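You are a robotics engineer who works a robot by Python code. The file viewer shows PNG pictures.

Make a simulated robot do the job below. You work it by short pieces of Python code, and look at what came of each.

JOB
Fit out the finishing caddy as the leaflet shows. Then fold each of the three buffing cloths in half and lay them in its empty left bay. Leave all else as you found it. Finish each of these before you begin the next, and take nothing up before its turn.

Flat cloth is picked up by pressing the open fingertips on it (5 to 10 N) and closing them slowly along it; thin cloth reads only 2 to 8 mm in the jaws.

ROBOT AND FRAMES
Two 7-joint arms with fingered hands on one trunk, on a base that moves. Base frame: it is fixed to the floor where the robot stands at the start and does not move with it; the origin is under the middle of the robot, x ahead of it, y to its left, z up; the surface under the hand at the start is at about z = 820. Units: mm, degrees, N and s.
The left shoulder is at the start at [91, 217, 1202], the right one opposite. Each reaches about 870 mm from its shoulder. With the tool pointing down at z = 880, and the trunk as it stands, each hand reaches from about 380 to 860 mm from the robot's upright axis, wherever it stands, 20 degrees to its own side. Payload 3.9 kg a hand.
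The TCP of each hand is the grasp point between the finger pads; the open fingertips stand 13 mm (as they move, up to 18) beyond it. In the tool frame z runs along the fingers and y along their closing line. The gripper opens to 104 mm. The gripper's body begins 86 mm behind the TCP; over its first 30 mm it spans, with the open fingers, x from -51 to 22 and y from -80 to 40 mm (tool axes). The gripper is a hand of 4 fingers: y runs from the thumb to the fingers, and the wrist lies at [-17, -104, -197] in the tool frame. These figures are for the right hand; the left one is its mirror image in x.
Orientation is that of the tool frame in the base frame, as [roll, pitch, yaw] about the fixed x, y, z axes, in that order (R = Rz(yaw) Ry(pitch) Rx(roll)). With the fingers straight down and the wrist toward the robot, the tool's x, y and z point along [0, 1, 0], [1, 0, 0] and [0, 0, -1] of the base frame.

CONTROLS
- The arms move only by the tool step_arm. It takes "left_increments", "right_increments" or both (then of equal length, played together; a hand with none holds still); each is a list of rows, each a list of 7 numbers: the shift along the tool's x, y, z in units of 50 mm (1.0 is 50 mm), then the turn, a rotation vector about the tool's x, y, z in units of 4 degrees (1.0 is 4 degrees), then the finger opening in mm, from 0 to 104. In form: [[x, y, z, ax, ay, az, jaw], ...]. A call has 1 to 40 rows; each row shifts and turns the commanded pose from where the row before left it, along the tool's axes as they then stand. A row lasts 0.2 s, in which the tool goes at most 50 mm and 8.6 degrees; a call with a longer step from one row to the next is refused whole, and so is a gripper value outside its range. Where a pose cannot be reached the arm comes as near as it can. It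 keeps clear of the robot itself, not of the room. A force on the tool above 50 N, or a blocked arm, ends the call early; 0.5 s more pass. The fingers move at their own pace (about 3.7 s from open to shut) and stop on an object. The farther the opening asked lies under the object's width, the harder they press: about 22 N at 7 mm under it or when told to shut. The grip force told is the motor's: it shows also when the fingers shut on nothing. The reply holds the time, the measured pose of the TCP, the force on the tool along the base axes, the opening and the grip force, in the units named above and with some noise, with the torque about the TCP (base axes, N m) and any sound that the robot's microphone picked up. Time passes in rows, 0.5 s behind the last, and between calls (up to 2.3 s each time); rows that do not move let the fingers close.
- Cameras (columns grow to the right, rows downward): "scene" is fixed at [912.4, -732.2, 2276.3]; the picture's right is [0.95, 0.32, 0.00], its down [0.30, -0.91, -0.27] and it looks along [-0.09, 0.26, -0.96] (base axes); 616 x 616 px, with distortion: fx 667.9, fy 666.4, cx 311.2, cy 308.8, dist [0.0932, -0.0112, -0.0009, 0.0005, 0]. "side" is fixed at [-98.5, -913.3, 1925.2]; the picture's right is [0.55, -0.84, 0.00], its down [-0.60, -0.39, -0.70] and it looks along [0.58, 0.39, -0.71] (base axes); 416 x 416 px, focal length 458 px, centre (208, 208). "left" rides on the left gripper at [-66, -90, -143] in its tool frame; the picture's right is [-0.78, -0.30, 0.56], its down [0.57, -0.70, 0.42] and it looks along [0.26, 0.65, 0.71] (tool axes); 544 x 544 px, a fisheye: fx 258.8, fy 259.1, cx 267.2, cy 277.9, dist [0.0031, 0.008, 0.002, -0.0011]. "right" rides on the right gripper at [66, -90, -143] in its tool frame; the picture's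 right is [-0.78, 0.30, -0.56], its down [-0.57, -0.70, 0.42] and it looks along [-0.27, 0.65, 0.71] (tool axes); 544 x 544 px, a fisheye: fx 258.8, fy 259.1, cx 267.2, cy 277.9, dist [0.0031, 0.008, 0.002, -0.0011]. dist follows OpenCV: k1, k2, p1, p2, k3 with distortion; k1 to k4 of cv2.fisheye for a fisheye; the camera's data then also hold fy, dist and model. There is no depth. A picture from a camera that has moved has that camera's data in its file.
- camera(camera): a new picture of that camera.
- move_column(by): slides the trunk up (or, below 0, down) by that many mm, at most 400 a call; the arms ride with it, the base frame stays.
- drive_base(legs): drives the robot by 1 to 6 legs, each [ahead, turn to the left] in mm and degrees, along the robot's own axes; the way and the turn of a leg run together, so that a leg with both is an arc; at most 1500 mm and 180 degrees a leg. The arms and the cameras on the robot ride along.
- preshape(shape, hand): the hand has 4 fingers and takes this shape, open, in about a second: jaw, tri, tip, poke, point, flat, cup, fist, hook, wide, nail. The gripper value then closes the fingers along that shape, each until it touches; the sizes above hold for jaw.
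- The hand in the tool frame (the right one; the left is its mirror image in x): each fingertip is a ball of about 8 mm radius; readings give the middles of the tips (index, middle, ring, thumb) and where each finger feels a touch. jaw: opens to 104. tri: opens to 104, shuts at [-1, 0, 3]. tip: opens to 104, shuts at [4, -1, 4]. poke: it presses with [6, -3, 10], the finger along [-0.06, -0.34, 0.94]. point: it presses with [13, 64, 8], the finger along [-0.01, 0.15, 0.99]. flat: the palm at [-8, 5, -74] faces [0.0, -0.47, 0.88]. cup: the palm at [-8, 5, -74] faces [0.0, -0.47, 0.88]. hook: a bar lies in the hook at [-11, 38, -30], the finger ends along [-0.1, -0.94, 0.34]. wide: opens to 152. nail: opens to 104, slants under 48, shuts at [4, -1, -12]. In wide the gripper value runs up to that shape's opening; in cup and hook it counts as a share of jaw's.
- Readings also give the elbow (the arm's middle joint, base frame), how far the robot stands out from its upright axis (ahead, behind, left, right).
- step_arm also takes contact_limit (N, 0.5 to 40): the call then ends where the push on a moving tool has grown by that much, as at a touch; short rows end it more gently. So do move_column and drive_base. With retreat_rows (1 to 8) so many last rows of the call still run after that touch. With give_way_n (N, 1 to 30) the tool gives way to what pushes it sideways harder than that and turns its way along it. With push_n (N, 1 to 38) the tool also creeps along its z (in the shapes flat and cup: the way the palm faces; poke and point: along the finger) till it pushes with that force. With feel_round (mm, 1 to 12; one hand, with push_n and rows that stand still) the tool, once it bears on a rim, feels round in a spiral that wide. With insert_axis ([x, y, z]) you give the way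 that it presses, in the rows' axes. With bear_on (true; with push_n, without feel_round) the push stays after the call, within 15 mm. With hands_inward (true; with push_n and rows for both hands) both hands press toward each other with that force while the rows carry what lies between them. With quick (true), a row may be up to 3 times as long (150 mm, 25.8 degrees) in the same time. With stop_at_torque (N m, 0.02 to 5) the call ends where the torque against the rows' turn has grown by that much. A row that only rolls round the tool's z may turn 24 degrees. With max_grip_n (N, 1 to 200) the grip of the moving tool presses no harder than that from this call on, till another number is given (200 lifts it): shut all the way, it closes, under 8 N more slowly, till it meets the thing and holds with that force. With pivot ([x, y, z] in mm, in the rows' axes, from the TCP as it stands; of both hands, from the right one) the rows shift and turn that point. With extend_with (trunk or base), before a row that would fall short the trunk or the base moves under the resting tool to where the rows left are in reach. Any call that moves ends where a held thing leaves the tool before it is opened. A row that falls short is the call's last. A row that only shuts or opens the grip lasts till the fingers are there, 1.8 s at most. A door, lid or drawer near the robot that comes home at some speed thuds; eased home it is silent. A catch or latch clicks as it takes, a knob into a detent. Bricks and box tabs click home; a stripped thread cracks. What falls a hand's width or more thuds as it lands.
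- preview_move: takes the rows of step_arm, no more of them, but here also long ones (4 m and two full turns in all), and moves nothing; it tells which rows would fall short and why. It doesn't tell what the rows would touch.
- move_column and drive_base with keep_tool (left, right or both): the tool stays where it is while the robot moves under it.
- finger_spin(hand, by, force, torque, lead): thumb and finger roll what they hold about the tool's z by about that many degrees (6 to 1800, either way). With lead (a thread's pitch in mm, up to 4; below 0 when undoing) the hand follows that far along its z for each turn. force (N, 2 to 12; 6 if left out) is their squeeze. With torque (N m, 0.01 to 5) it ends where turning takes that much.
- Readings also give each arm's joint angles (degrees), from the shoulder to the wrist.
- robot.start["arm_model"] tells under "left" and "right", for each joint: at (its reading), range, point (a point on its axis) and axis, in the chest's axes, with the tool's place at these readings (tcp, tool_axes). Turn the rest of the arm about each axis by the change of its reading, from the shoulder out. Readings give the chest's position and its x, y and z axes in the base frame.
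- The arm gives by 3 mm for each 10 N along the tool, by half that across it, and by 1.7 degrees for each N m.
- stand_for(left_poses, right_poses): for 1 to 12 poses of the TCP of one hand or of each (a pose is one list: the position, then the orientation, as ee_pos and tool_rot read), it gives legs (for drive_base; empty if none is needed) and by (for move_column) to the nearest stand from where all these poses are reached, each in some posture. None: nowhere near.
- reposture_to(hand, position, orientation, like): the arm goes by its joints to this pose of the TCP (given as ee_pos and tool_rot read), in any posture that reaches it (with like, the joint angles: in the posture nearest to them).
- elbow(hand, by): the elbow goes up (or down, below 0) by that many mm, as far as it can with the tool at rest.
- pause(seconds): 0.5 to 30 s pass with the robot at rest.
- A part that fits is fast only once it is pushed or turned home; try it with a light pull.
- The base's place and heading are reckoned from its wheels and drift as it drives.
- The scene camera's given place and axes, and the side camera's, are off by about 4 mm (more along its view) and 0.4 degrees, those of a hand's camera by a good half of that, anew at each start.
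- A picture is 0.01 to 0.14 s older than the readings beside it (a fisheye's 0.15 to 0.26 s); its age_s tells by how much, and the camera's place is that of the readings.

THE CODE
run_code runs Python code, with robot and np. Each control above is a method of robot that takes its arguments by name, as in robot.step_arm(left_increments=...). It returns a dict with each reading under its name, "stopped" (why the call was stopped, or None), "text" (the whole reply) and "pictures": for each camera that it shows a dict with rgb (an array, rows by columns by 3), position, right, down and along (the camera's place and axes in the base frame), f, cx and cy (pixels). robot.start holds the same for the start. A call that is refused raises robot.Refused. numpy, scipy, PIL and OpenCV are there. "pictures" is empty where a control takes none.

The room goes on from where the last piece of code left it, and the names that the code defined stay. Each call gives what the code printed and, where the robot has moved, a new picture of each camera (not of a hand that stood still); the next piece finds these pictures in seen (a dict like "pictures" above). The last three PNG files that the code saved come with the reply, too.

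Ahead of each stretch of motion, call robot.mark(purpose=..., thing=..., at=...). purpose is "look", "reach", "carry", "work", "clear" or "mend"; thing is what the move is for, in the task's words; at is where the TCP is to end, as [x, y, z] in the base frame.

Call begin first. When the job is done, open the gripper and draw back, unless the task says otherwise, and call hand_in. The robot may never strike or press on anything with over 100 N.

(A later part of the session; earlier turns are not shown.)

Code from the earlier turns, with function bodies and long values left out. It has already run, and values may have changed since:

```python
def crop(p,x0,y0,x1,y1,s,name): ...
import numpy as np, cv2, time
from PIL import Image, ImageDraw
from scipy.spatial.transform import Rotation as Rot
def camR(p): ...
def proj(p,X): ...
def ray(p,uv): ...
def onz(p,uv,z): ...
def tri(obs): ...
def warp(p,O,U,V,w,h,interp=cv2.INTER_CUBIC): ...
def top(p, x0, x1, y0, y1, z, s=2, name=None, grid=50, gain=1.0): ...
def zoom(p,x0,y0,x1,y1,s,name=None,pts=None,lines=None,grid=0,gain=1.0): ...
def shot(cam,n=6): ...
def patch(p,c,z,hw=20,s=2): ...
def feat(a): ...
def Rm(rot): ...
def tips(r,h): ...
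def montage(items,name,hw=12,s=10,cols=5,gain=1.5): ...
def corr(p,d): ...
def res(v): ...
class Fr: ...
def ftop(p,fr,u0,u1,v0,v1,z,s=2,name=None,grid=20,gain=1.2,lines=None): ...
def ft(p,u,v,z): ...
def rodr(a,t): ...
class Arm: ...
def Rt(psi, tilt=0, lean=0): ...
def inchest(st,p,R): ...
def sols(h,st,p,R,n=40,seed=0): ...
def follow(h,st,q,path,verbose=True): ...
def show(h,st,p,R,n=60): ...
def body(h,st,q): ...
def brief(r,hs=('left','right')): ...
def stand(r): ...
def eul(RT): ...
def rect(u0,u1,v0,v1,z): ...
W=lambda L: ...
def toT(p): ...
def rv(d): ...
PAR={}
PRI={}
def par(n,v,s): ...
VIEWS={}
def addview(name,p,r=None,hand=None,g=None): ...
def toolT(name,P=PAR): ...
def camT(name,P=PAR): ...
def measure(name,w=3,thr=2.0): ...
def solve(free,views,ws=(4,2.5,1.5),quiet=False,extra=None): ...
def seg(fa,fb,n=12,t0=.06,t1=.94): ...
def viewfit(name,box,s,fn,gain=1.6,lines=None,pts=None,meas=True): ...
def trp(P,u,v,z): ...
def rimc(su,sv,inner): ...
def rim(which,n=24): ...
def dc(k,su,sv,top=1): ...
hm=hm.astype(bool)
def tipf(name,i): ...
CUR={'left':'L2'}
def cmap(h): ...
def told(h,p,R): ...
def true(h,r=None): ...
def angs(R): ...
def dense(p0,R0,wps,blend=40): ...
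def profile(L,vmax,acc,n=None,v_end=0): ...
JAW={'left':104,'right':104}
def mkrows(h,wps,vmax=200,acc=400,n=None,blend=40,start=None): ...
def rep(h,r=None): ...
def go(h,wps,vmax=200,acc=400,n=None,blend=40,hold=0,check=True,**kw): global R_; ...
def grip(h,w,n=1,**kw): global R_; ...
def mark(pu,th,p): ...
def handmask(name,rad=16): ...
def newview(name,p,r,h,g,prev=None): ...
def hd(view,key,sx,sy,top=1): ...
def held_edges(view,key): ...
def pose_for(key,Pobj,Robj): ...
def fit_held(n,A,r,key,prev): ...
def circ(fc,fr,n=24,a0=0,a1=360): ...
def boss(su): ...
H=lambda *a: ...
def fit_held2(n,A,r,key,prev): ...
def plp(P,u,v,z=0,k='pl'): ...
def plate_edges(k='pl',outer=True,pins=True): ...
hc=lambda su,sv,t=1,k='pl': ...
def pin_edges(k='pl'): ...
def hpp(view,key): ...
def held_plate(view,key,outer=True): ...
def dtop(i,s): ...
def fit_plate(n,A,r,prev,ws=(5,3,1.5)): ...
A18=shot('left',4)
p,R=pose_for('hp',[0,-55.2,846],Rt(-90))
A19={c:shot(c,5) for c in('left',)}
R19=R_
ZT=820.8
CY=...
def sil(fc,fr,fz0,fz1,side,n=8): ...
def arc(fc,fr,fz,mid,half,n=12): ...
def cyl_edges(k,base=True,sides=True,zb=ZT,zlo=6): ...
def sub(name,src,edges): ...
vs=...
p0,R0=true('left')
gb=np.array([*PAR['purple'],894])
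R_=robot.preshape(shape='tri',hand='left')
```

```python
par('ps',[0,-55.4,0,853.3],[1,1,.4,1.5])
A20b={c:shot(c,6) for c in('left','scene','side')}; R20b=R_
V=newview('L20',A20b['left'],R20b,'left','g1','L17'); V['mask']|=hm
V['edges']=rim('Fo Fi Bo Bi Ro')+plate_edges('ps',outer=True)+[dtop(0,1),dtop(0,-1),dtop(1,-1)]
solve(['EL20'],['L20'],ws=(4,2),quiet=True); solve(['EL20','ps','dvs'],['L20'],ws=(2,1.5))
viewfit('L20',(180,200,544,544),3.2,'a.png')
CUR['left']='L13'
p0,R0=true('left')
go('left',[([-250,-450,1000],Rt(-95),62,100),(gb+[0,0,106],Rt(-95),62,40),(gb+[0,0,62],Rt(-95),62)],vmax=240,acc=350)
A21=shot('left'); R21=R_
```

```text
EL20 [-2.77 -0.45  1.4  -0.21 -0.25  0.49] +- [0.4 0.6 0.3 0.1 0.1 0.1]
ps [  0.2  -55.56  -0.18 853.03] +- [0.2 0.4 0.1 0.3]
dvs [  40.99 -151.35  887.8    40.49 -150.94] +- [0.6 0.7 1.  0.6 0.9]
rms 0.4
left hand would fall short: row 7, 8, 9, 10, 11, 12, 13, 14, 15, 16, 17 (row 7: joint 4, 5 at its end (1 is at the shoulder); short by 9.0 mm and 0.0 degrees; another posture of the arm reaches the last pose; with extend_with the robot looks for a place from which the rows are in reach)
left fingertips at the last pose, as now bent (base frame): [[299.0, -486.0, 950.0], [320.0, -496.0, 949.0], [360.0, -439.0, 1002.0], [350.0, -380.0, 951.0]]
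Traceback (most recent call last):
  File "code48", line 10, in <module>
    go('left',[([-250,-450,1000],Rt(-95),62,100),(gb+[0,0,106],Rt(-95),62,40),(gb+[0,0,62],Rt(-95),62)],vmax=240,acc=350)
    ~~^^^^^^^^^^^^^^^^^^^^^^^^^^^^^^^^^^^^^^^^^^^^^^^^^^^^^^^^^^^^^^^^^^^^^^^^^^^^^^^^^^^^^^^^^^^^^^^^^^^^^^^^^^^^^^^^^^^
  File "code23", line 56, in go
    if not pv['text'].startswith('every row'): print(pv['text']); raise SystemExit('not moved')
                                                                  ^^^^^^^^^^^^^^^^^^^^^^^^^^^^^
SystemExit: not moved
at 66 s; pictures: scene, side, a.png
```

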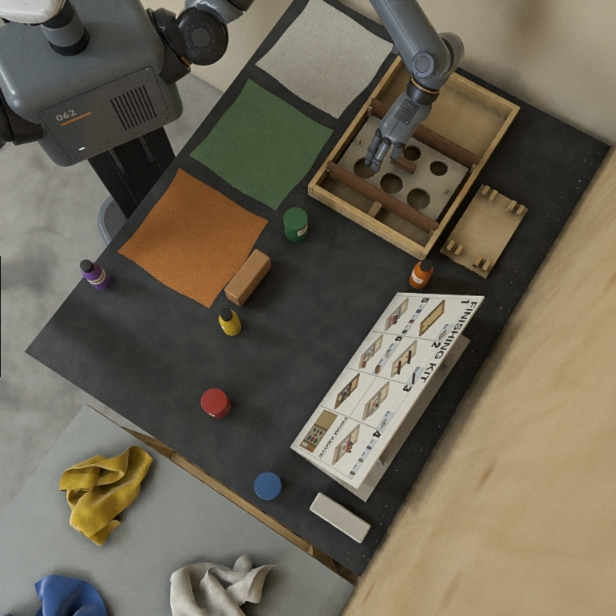

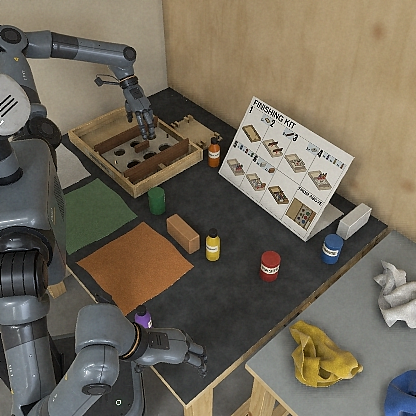

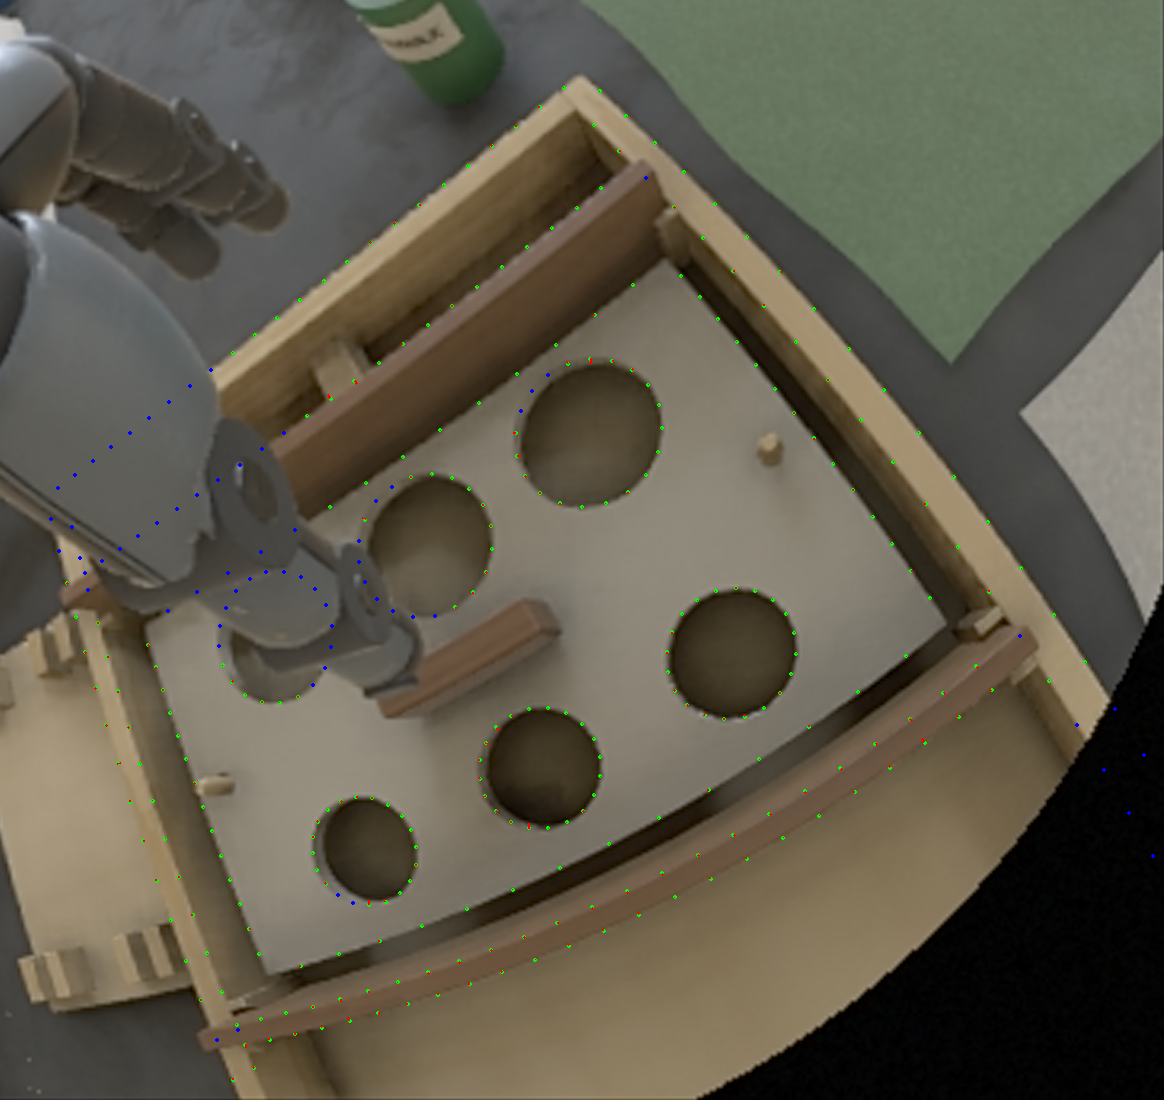

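```python
go('left',[([-50,-430,1000],Rt(-90),62,150),([-230,-640,1000],Rt(-92),62,120),(gb+[0,0,100],Rt(-95),62,35),(gb+[0,0,62],Rt(-95),62)],vmax=245,acc=350)
A21=shot('left'); R21=R_
```

```text
22 rows
t 70.8 left T [-433.3 -651.1  957.1] ang [-95.    -0.06  -0.25] F [-0.1  0.2  0.4] M [ 0.01 -0.03  0.01] w 62.2 gf 0.0 | stopped: None
    q [71.2, 24.5, -81.3, 132.5, 39.3, -71.7, 60.3] elbow [-143. -308. 1112.] chest z 1182.2
    >> left joints allow a turn about the tool's z of: [190.0, -30.0]
at 71 s; pictures: scene, left, side
```

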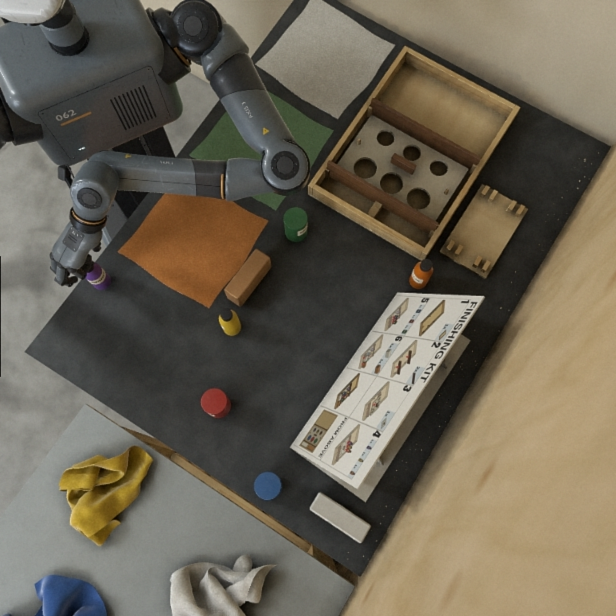

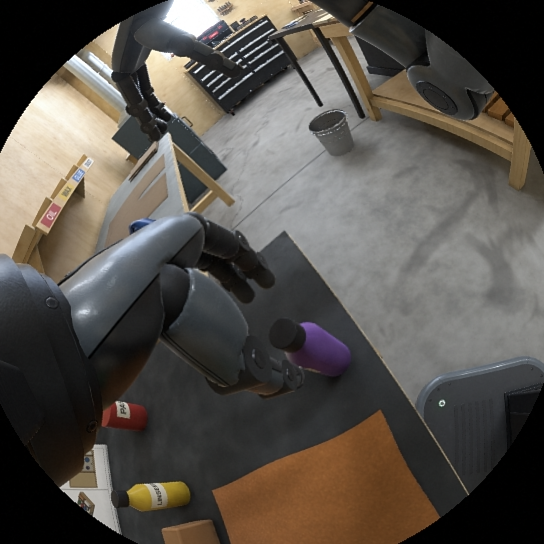

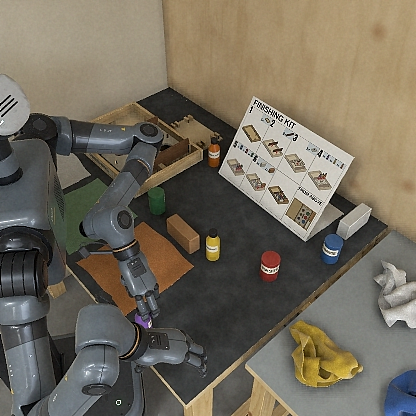

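```python
V=newview('L21',A21,R21,'left','g1','L13'); V['edges']=cyl_edges('purple')+cyl_edges('yellow')+cyl_edges('red')[1:]
V['pts']=[(lambda P:P['PoFR'],(380.5,409.5),1.),(lambda P:P['PoBR'],(212.3,490.5),1.)]
solve(['EL21'],['L21'],ws=(4,2.5,1.5)); CUR['left']='L21'; print(true('left')[0],angs(true('left')[1]))
viewfit('L21',(90,290,410,544),3.8,'a.png'); print(R21['left_fingertips'])
```

```text
EL21 [-3.29 -0.4   1.48  0.09 -0.59  0.63] +- [0.2 0.4 0.6 0.1 0.1 0.1]
rms 0.76
[-433.03659302 -651.581765    953.77754232] [-94.82460511   0.28199417  -0.15988518]
[[-9.8, 39.3, 3.6], [11.2, 39.1, 3.9], [29.0, -7.6, -53.8], [-0.6, -38.4, 3.1]]
at 71 s; pictures: a.png
```

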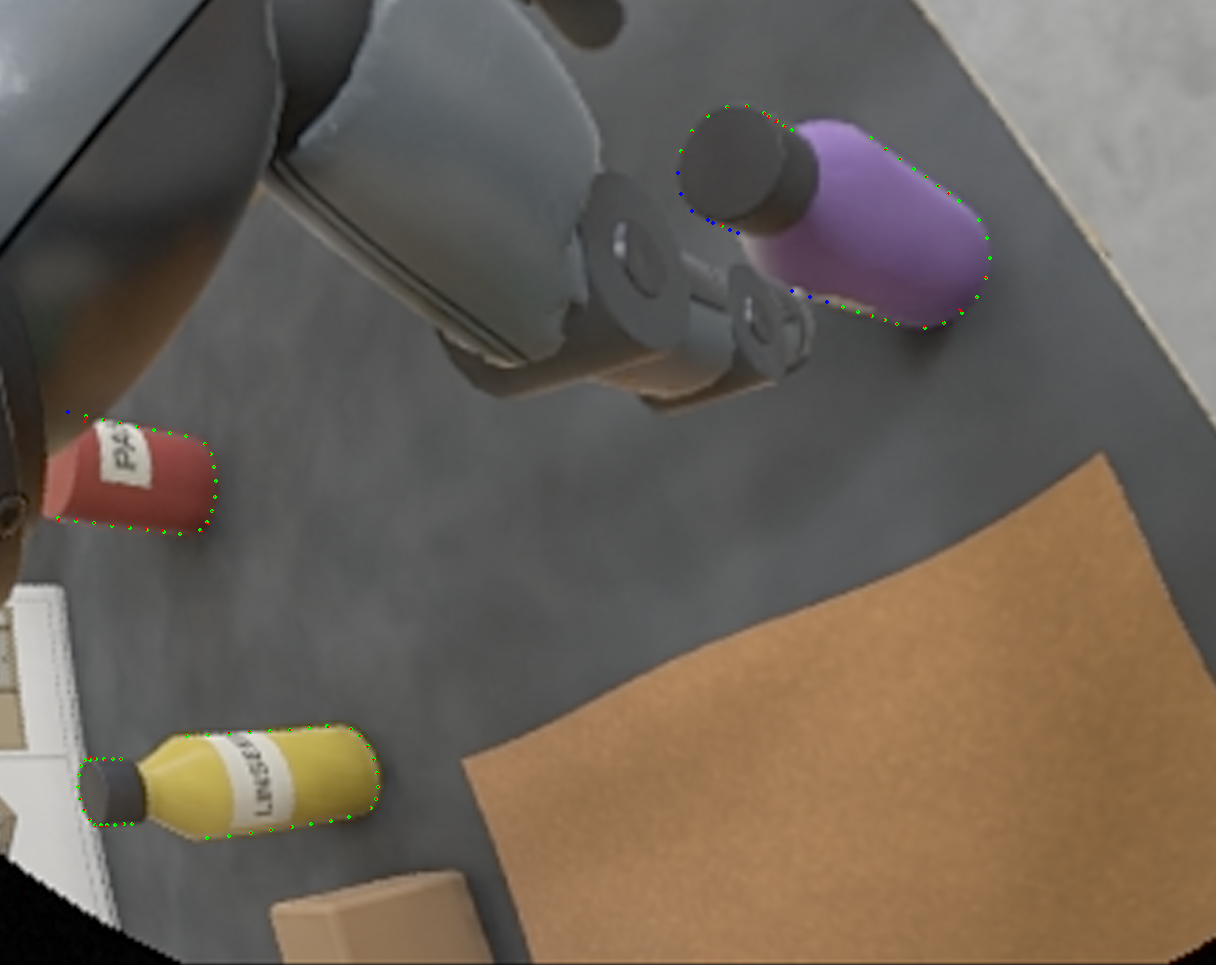

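```python
def around(k,z,psi,off=(0.7,0)):
    R=Rt(psi); return np.array([*PAR[k],z])-R@np.array([off[0],off[1],0]),R
gb,Rg=around('purple',893,-95)
go('left',[(gb+[0,0,40],Rg,62),(gb,Rg,62)],vmax=110,acc=300)
grip('left',25,max_grip_n=15)
A22=shot('left',4); R22=R_
```

```text
5 rows
t 72.0 left T [-431.4 -651.3  893.3] ang [-94.82   0.28  -0.06] F [-0.3 -0.4  0.4] M [ 0.08 -0.06  0.01] w 62.2 gf 0.0 | stopped: None
    q [66.4, 24.1, -89.3, 128.2, 30.0, -66.3, 60.8] elbow [-150. -299. 1085.] chest z 1182.6
    >> left joints allow a turn about the tool's z of: [180.0, -30.0]
t 73.5 left T [-431.4 -651.3  893.5] ang [-94.82   0.28  -0.16] F [-0.3 -0.1  0.6] M [ 0.06 -0.06  0.02] w 32.2 gf 15.1 | stopped: None
    q [66.4, 24.1, -89.3, 128.3, 29.9, -66.3, 60.8] elbow [-150. -299. 1085.] chest z 1182.6
    >> left_mean force: [-0.39, -0.16, 0.52]
    >> left_touch: [[-7.8, 17.7, 4.3], [9.0, 16.8, 2.8], -, [-0.2, -19.7, 2.7]]
    >> right_mean force: [0.29, -0.02, -0.03]
    >> left joints allow a turn about the tool's z of: [180.0, -30.0]
    tips [[-9.4, 22.3, 4.0], [10.7, 21.8, 3.3], [30.5, -6.6, -60.0], [0.4, -25.0, 3.5]]
at 74 s; pictures: scene, left, side
```

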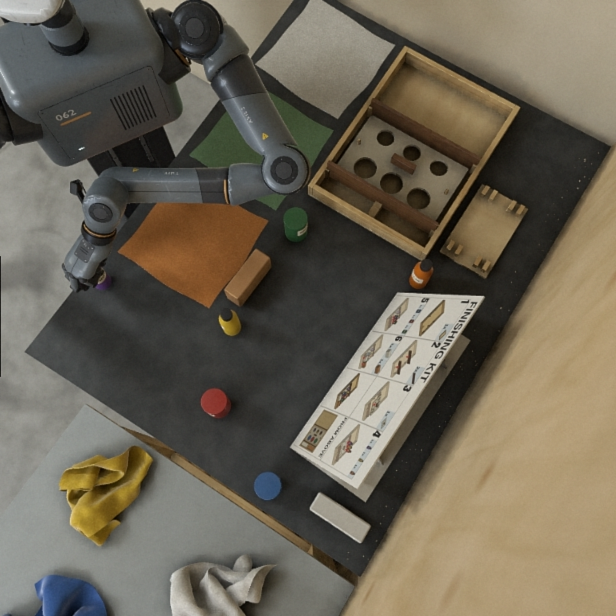

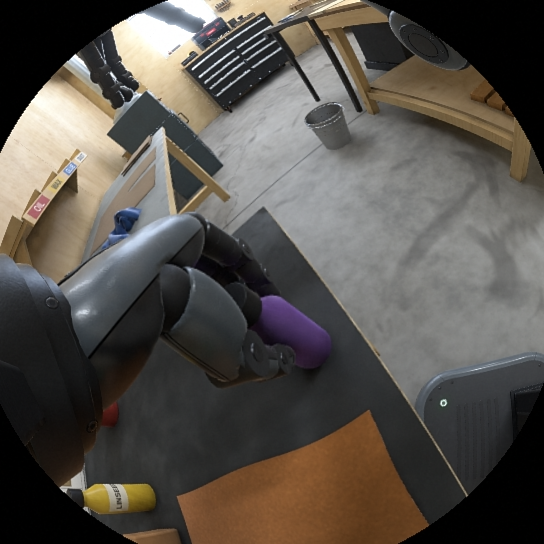

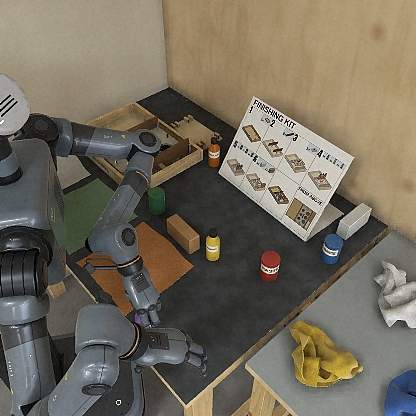

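```python
def hole(i,j): return plp(PAR,i*PAR['pd'][2],PAR['pd'][3+j],k='ps')
p0,R0=true('left'); up=p0+[0,0,135]
CUR['left']='L20'
par('hb',[0.6,-0.3,73.3,0,0],[.7,.7,2,2.5,2.5])   # bottle axis at the grip, its bottom along z, tilt about x and y
Rp=Rt(-72); p=hole(-1,0)+[0,0,12+73.3]-Rp@[0.6,-0.3,0]
mark('carry','purple bottle',p-[0,0,38])
p0,R0=true('left')
go('left',[(p0+[0,0,135],R0,25,50),([-230,-640,1030],Rt(-90),25,100),([-40,-420,1030],Rt(-80),25,150),(p+[0,0,80],Rp,25,50),(p,Rp,25)],vmax=235,acc=300)
A23={c:shot(c,6) for c in('left','scene','side')}; R23=R_
zoom(A23['left'],215,260,395,420,6.5,'a.png',gain=2)
```

```text
29 rows
t 79.7 left T [-69.  -11.2 939.7] ang [-72.47  -0.12   0.32] F [-0.1 -0.2 -1.1] M [ 0.04 -0.03  0.01] w 31.1 gf 15.7 | stopped: None
    q [66.2, 138.2, -98.9, 109.8, 152.4, -54.3, -86.8] elbow [-383.   64. 1315.] chest z 1182.1
    >> left_touch: [[-8.2, 18.2, 4.1], [8.9, 16.8, 3.4], -, [1.7, -19.8, 2.7]]
    >> left joints allow a turn about the tool's z of: [140.0, -40.0]
at 80 s; pictures: scene, left, side, a.png
```

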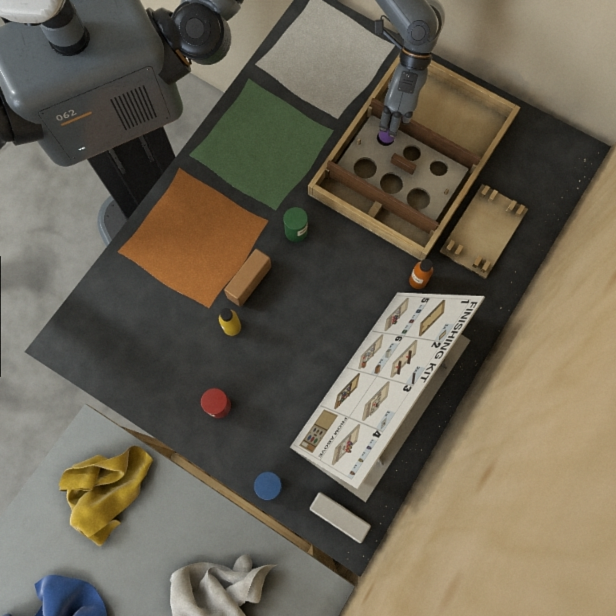

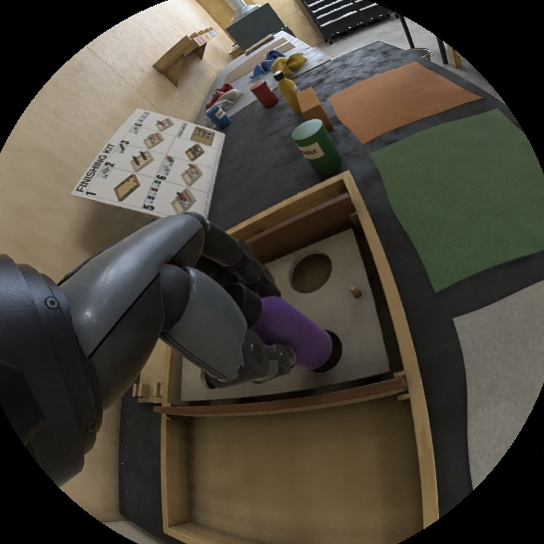

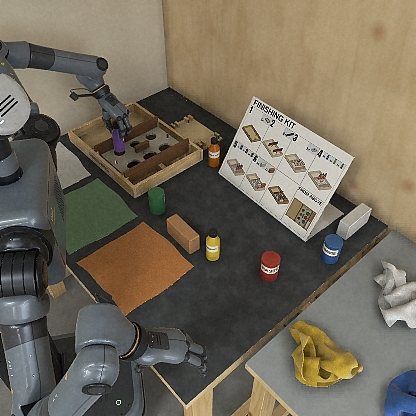

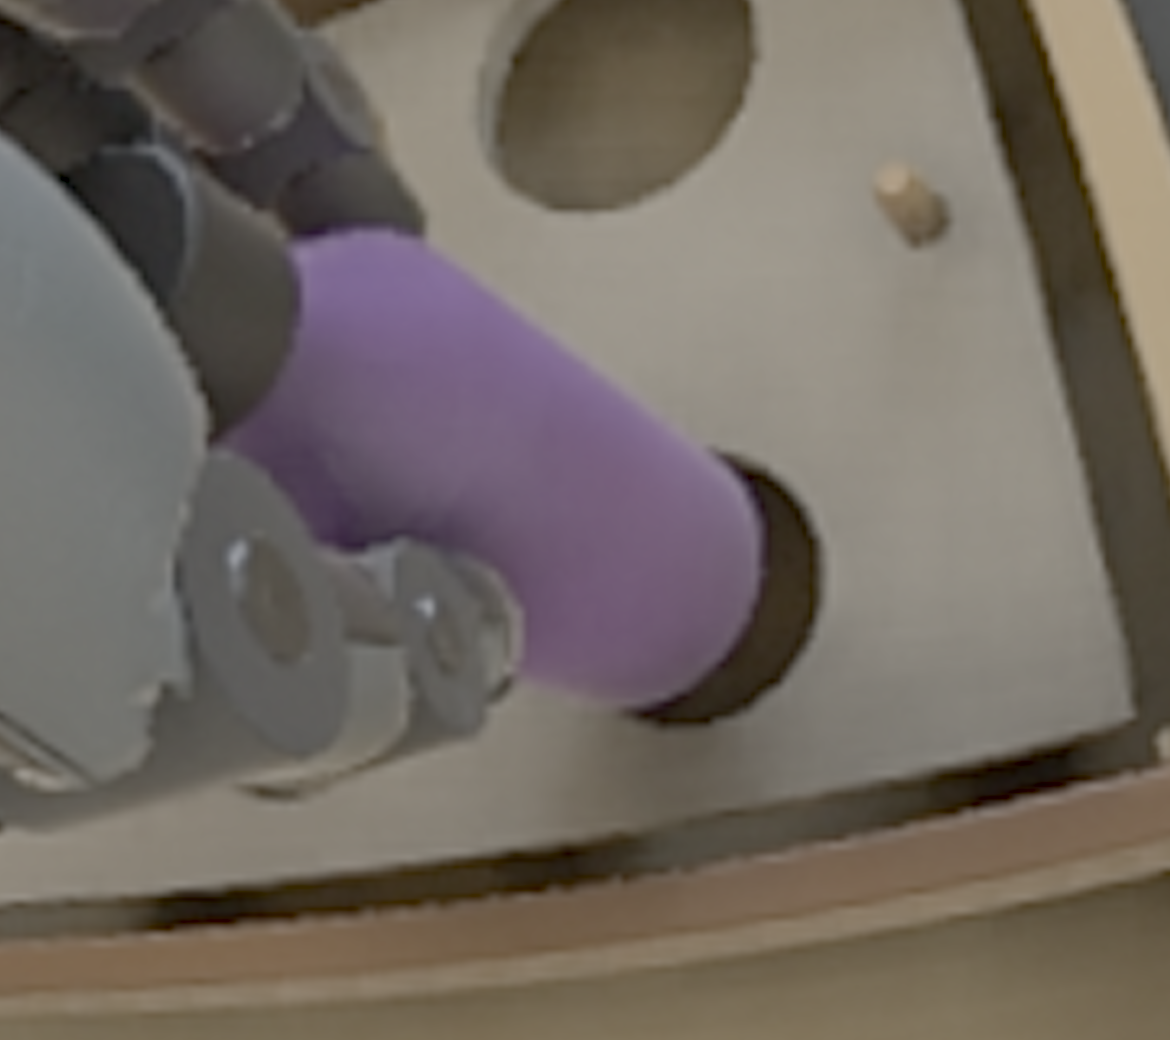

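```python
def objframe(view,key,P):
    # origin at the middle of the bottom, third axis up
    tp,tR=toolT(view,P); h=P[key]; Ro=tR@rv([h[3],h[4],0])
    return tp+tR@np.array([h[0],h[1],0])+Ro[:,2]*h[2], Ro@np.diag([1,-1,-1.])
def inobj(view,key,E):
    fn=E[0]
    def f(P,c):
        o,R=objframe(view,key,P); X,D=fn(P,{'position':R.T@(c['position']-o)}); return o+X@R.T,D@R.T
    return (f,)
O0=lambda P:(0,0)
def held_cyl(view,key,kind,top=True,hi=None):
    if kind=='bot':
        r=lambda P:P['bot'][0]; E=[sil(O0,r,lambda P:5,lambda P:hi or 74,s,12) for s in(1,-1)]+[arc(O0,r,lambda P:2.0,0,70,14)]
        if top: E+=[sil(O0,lambda P:P['bot'][2],lambda P:101,lambda P:112,s,4) for s in(1,-1)]
    else:
        r=lambda P:P['tin'][0]; E=[sil(O0,r,lambda P:5,lambda P:hi or 74,s,12) for s in(1,-1)]+[arc(O0,r,lambda P:2.0,0,70,14)]
        if top: E+=[arc(O0,r,lambda P:80.2,0,180,24)]
    return [inobj(view,key,e) for e in E]
def cylmask(c,o,R,r,h,grow=3):
    t=np.linspace(0,2*np.pi,24); X=np.concatenate([np.c_[r*np.cos(t),r*np.sin(t),0*t+z] for z in np.linspace(0,h,5)])@R.T+o
    m=np.zeros((544,544),np.uint8); cv2.fillConvexPoly(m,cv2.convexHull(proj(c,X).round().astype(np.int32)),1)
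    return cv2.dilate(m,np.ones((2*grow+1,2*grow+1),np.uint8)).astype(bool)
PLACED=[]
def fit_cyl(n,A,r,key,kind,prev,ij,h='left',g='g1',ws=(5,3,1.5),fixed=True,show=True):
    V=newview('L'+n,A[h],r,h,g,prev); W_=addview('M'+n,A[h],r,h,g); PAR['EM'+n]=PAR['EL'+n].copy(); c=camT('L'+n)
    if h=='left': V['mask'][385:435,125:215]=False
    o,R=objframe('L'+n,key,PAR); m=V['mask']|cylmask(c,o,R,PAR[kind][0],85)
    for k_,ij_ in PLACED: 
        o_=hole(*ij_); o_[2]=827.3; m|=cylmask(c,o_,np.eye(3),PAR[k_][0],115 if k_=='bot' else 80,5)
    W_['mask']=m
    W_['edges']=rim('Fo Fi Bo Bi Ro')+plate_edges('ps')+[dtop(0,1),dtop(0,-1),dtop(1,-1)]
    solve(['EM'+n],['M'+n],ws=ws); PAR['EL'+n]=PAR['EM'+n].copy(); CUR[h]='L'+n
    handmask('L'+n,11) if h=='left' else None
    V['edges']=held_cyl('L'+n,key,kind,top=(kind=='tin')); vs=['L'+n]
    solve([key],vs,ws=(3,2),quiet=True)
    if fixed:
        for cam,nm in(('scene','sc'),('side','sd')):
            addview(nm+n,A[cam],g=cam)['edges']=held_cyl('L'+n,key,kind,top=False,hi=45); vs.append(nm+n)
    solve([key],vs,ws=(1.5,1.5))
    o,R=objframe('L'+n,key,PAR); print('bottom - hole',(o-hole(*ij)).round(1),'axis',np.degrees(R[:2,2]).round(1))
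    if show:
        box=(215,250,405,420) if h=='left' else (130,250,320,420)
        a=viewfit('M'+n,box,5,None,gain=2); b=viewfit('L'+n,box,5,None,gain=2); Image.blend(a,b,.5).save('a.png')
        if fixed:
            M=Image.new('RGB',(1200,600))
            for i,nm in enumerate(('sc','sd')):
                u,v=proj(camT(nm+n),o+[0,0,20]).round(); M.paste(viewfit(nm+n,(u-20,v-20,u+20,v+20),15,None),(600*i,0))
            M.save('b.png')
fit_cyl('23',A23,R23,'hb','bot','L20',(-1,0))
print(np.abs(A22['rgb'][295:365,265:330]/A22['rgb'][310:330,280:300].mean()-A23['left']['rgb'][295:365,265:330]/A23['left']['rgb'][310:330,280:300].mean()).mean())
```

```text
EM23 [-2.79  0.56  3.1  -0.27 -0.3   0.46] +- [0.2 0.1 0.3 0.1 0.1 0. ]
rms 0.42
hb [ 0.67 -0.44 74.94 -0.11  0.15] +- [0.3 0.6 0.5 0.5 0.4]
rms 0.63
bottom - hole [ 3.3 -0.2 13.4] axis [-0.  -0.2]
0.2865794698227986
at 80 s; pictures: a.png, b.png
```

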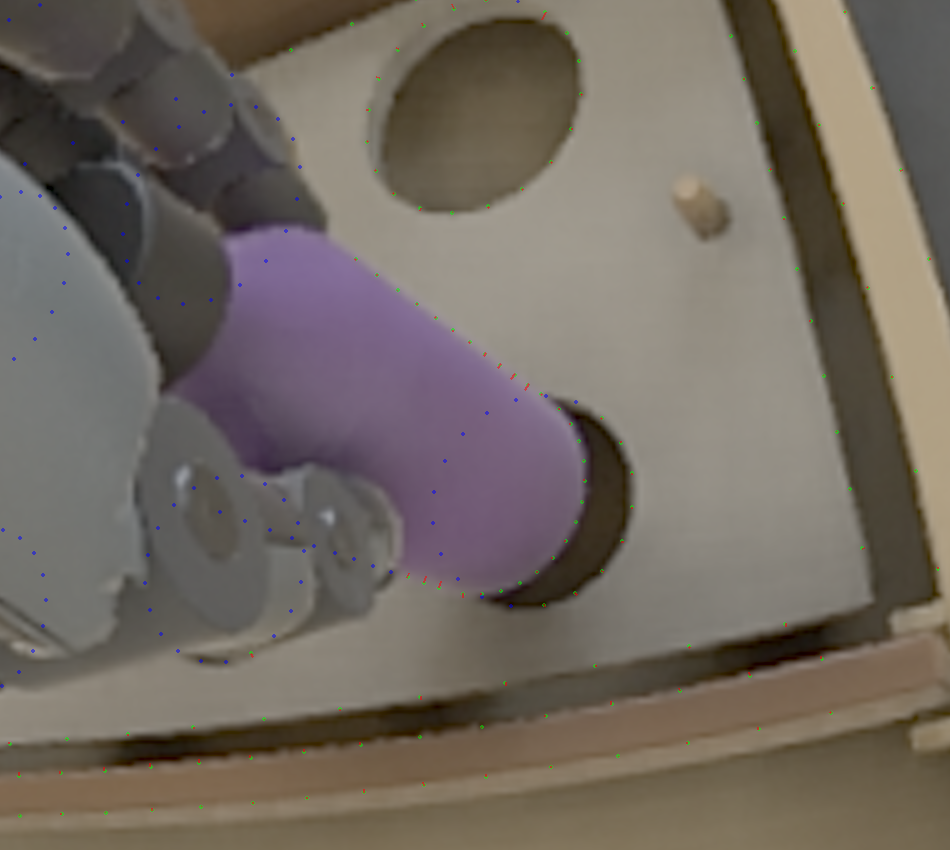

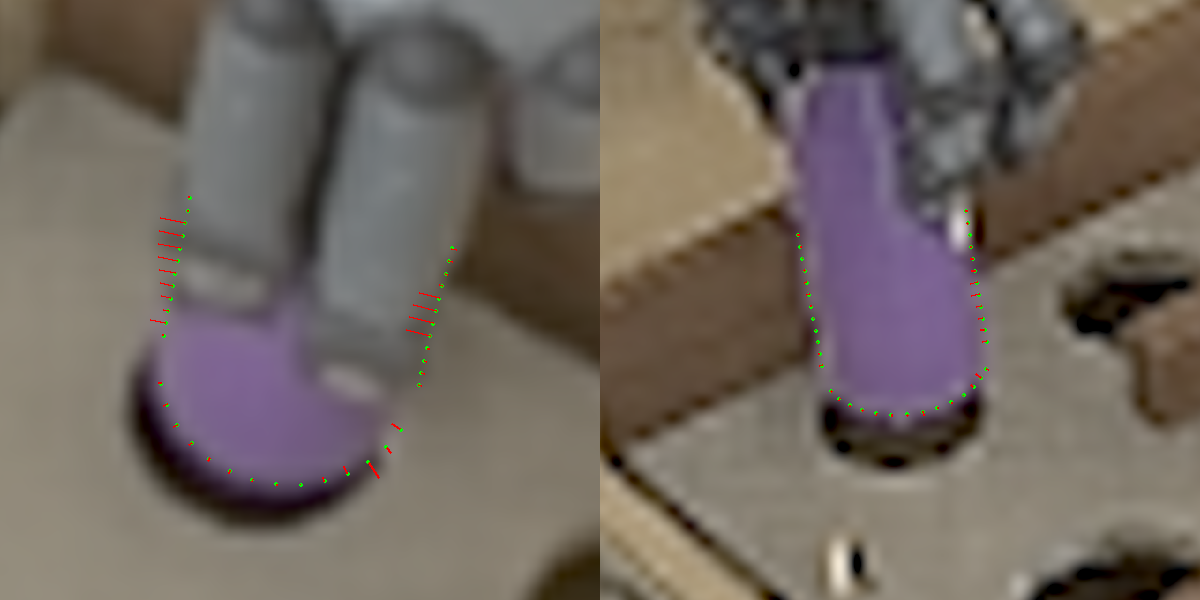

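```python
def cyl_pose(h,key,target):
    # tool pose that puts the held cylinder upright with its bottom at the target
    p0,R0=true(h); k=PAR[key]; a=R0@rv([k[3],k[4],0])[:,2]; ax=np.cross(a,[0,0,-1.]); R=Rot.from_rotvec(ax).as_matrix()@R0
    return np.array(target,float)-R@(np.array([k[0],k[1],0])+rv([k[3],k[4],0])[:,2]*k[2]),R
def insert(h,key,ij,lim=3):
    p,R=cyl_pose(h,key,hole(*ij)+[0,0,5]); j=JAW[h]
    go(h,[(p,R,j,3),(p+[0,0,-35],R,j)],vmax=24,acc=150,contact_limit=lim)
    tp,tR=true(h); k=PAR[key]; b=tp+tR@(np.array([k[0],k[1],0])+rv([k[3],k[4],0])[:,2]*k[2]); print('bottom',b.round(1),'off',(b-hole(*ij)).round(1)); return b
b=insert('left','hb',(-1,0))
zoom(shot('left',3),215,260,395,420,5,'a.png',gain=2)
```

```text
10 rows
t 82.3 left T [-72.2  -9.7 903. ] ang [-72.49  -0.1    0.25] F [-0.2  0.3 -0.6] M [-0.02 -0.05  0.01] w 30.3 gf 15.4 | stopped: stopped in row 10 (left hand): the force on the tool changed by as much as was asked; the commanded pose now lies on the row's line, as far along as the tool got
    q [66.8, 134.4, -104.8, 108.3, 153.9, -49.9, -91.2] elbow [-365.   65. 1307.] chest z 1182.1
    >> left_touch: [[-7.8, 18.2, 3.8], [8.9, 15.6, 4.1], -, [-0.3, -20.0, 2.8]]
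    >> left joints allow a turn about the tool's z of: [140.0, -70.0]
    >> stopped in row 10 (left hand): the force on the tool changed by as much as was asked; the commanded pose now lies on the row's line, as far along as the tool got
bottom [-71.6  -8.8 828.1] off [  0.2   0.3 -25. ]
at 82 s; pictures: scene, left, side, a.png
```

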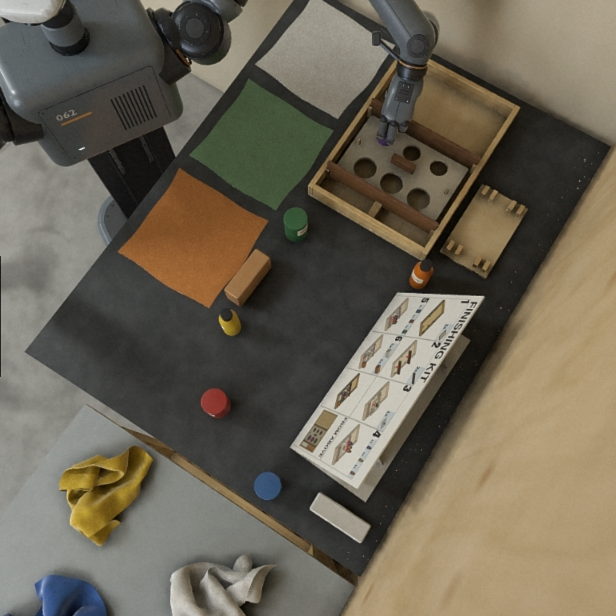

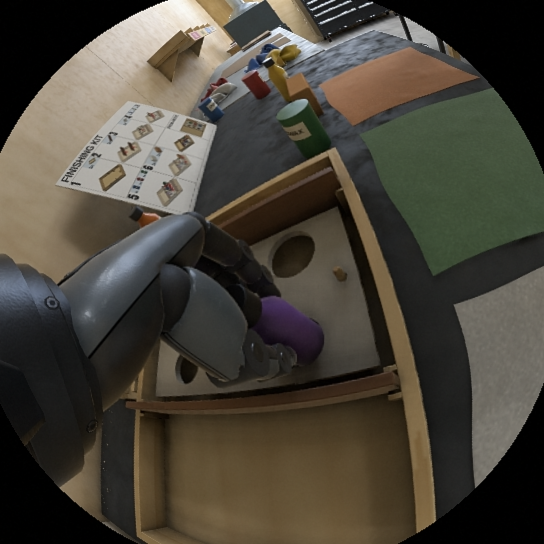

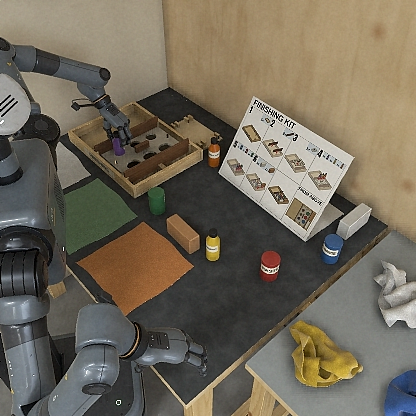

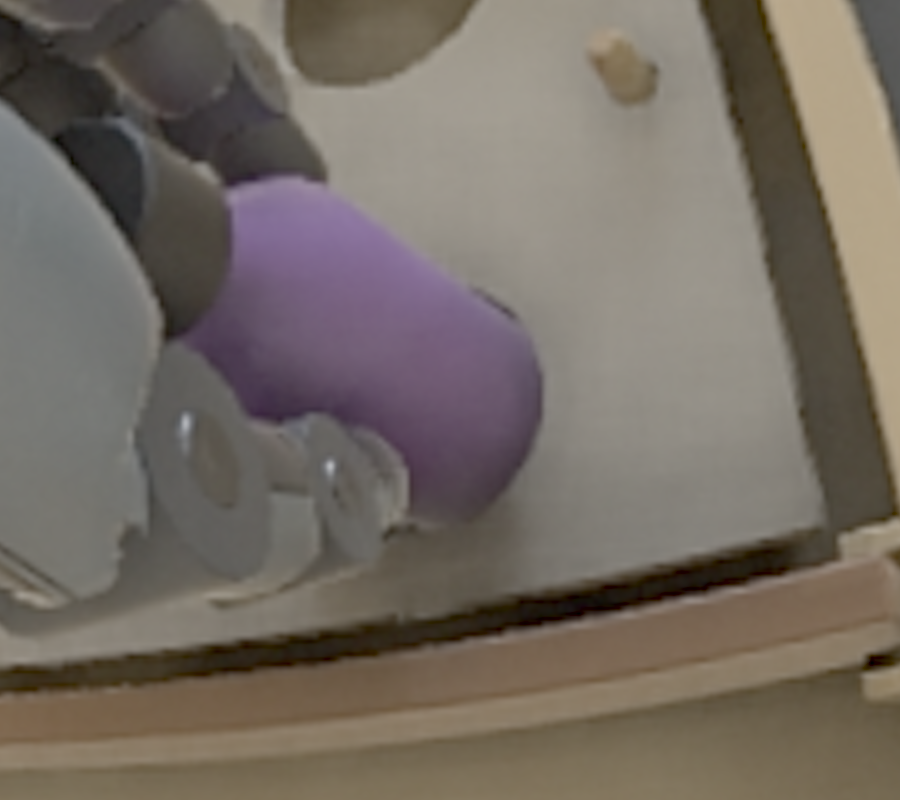

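```python
PLACED.append(('bot',(-1,0)))
p0,R0=true('left'); mark('clear','purple bottle',p0+[0,0,80]); grip('left',56)
CUR['left']='L21'; p0,R0=true('left')
gb,Rg=around('yellow',893,-50)
mark('reach','yellow bottle',gb)
go('left',[(p0+[0,0,100],R0,56,30),([-40,-330,1000],Rt(-62),62,150),(gb+[0,0,105],Rg,62,35),(gb+[0,0,62],Rg,62)],vmax=240,acc=350)
A24=shot('left'); R24=R_
V=newview('L24',A24,R24,'left','g1','L21'); V['edges']=cyl_edges('yellow')+cyl_edges('red')+cyl_edges('blue')
solve(['EL24'],['L24'],ws=(5,2.5,1.5)); CUR['left']='L24'; print(true('left')[0],angs(true('left')[1]))
viewfit('L24',(200,100,480,420),3.6,'a.png')
```

```text
t 83.7 left T [-72.2  -9.9 903.2] ang [-72.49  -0.1    0.25] F [-0.4  0.1  0. ] M [-0.01 -0.07  0.03] w 56.6 gf 0.0 | stopped: None
    q [66.8, 134.4, -104.8, 108.4, 153.9, -49.9, -91.2] elbow [-366.   65. 1308.] chest z 1182.1
    >> left_mean force: [-0.28, 0.26, 0.05]
    >> right_mean force: [0.51, -0.05, 0.18]
    >> left joints allow a turn about the tool's z of: [140.0, -70.0]
    tips [[-10.2, 35.8, 3.8], [11.3, 36.2, 4.8], [30.2, -7.1, -54.7], [-0.1, -37.6, 2.8]]
20 rows
t 88.0 left T [-123.8 -582.3  956.1] ang [-49.83  -0.19  -0.21] F [-0.1  0.2  0.2] M [-0.02 -0.01 -0.01] w 63.3 gf 0.1 | stopped: None
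    q [54.2, 54.5, -62.0, 127.7, 40.3, -74.6, 64.3] elbow [-129. -139. 1111.] chest z 1183.0
    >> left joints allow a turn about the tool's z of: [230.0, -100.0]
EL24 [-2.57 -0.31  5.7  -0.01 -0.27  0.57] +- [0.3 0.2 0.4 0.1 0.1 0. ]
rms 0.63
[-123.06116075 -582.1742966   960.30103239] [-49.89093713  -0.50163632  -0.07647119]
at 88 s; pictures: scene, left, side, a.png
```

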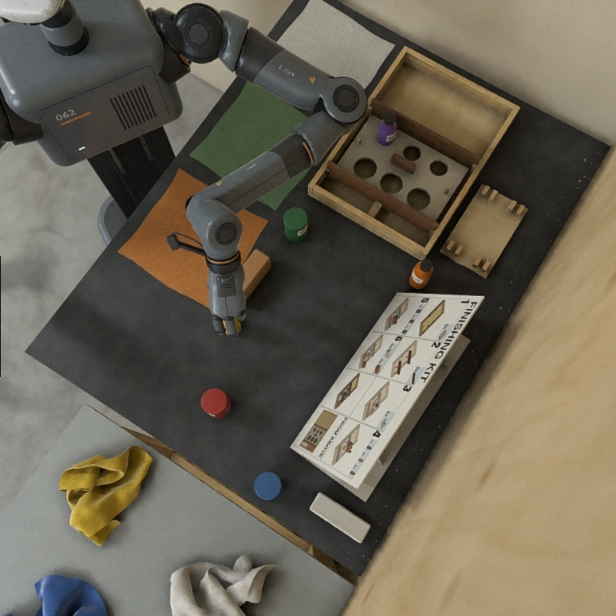

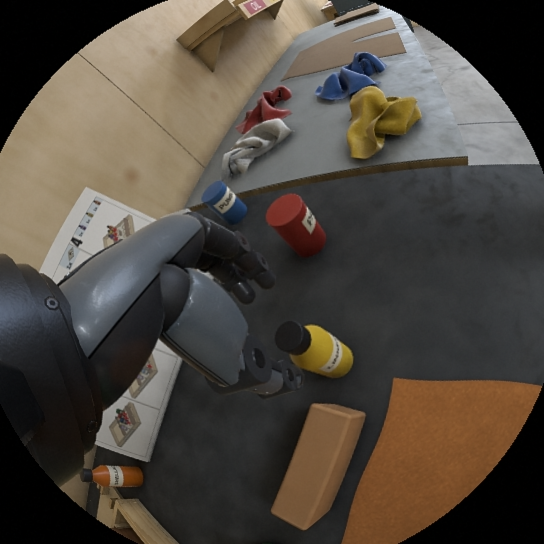

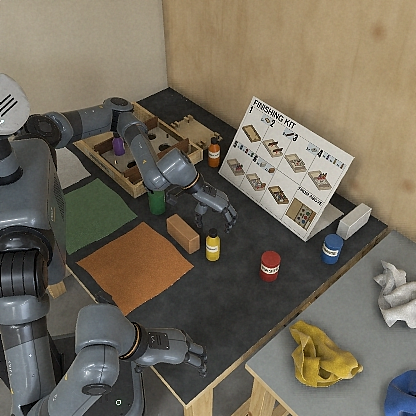

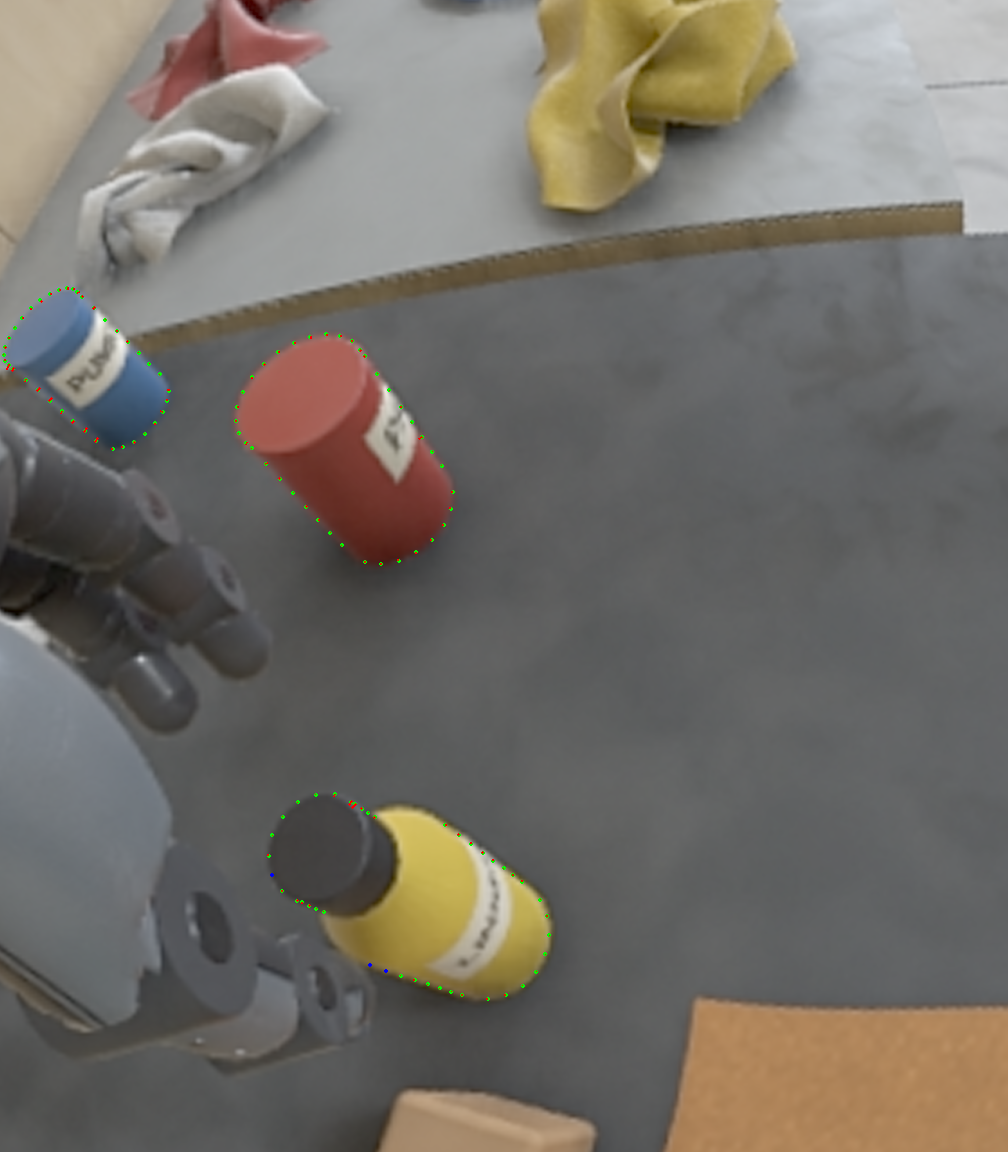

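```python
gb,Rg=around('yellow',895,-50)
go('left',[(gb+[0,0,40],Rg,62),(gb,Rg,62)],vmax=110,acc=300)
grip('left',25,max_grip_n=15)
assert 'left_touch' in R_ and 26<R_['left_width']<36
CUR['left']='L23'
par('hb',[0.6,-0.3,74,0,0],[.7,.7,2,2.5,2.5])
Rp=Rt(-72); p=hole(0,0)+[0,0,12+74]-Rp@[0.6,-0.3,0]
mark('carry','yellow bottle',p-[0,0,38])
p0,R0=true('left')
go('left',[(p0+[0,0,115],R0,25,45),([-10,-330,1010],Rt(-62),25,150),(p+[0,0,65],Rp,25,35),(p,Rp,25)],vmax=235,acc=300)
A25={c:shot(c,6) for c in('left','scene','side')}; R25=R_
fit_cyl('25',A25,R25,'hb','bot','L23',(0,0))
```

```text
5 rows
t 89.4 left T [-125.7 -581.5  895.2] ang [-49.89  -0.    -0.18] F [-0.3 -0.3  0.3] M [ 0.05 -0.04  0.03] w 63.3 gf 0.0 | stopped: None
    q [49.4, 52.2, -68.3, 123.7, 30.4, -69.3, 66.0] elbow [-139. -137. 1083.] chest z 1182.4
    >> left joints allow a turn about the tool's z of: [230.0, -110.0]
t 90.9 left T [-125.5 -581.4  894.9] ang [-49.89  -0.    -0.18] F [-0.1 -0.3  0.3] M [ 0.07 -0.01  0.03] w 31.8 gf 15.3 | stopped: None
    q [49.4, 52.2, -68.3, 123.7, 30.4, -69.3, 66.0] elbow [-139. -136. 1083.] chest z 1182.4
    >> left_mean force: [-0.26, -0.19, 0.28]
    >> left_touch: [[-7.5, 17.2, 3.3], [9.3, 15.9, 3.9], -, [-0.1, -20.7, 2.8]]
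    >> right_mean force: [0.28, -0.15, 0.12]
    >> left joints allow a turn about the tool's z of: [230.0, -110.0]
    tips [[-8.4, 22.5, 4.3], [11.2, 21.1, 4.1], [30.2, -7.7, -60.3], [-0.3, -26.6, 3.4]]
22 rows
t 95.8 left T [  1.1  -9.6 942.4] ang [-71.99  -0.1    0.45] F [-0.4 -0.3 -1.1] M [ 0.03 -0.08  0.04] w 30.0 gf 14.8 | stopped: None
    q [56.5, 125.3, -88.8, 95.0, 157.7, -56.1, -87.1] elbow [-316.   54. 1308.] chest z 1182.0
    >> left_touch: [[-7.3, 18.1, 3.8], [7.6, 16.1, 4.1], -, [0.1, -19.4, 3.1]]
    >> left joints allow a turn about the tool's z of: [130.0, -60.0]
EM25 [-2.2   0.13  1.11 -0.36 -0.27  0.37] +- [0.3 0.1 0.1 0.1 0.1 0.1]
rms 0.44
hb [-0.45  0.19 76.62  2.33  0.35] +- [0.3 0.6 0.5 0.5 0.3]
rms 0.53
bottom - hole [ 0.1  2.6 10.8] axis [ 0.7 -2.6]
at 96 s; pictures: scene, left, side, a.png, b.png
```

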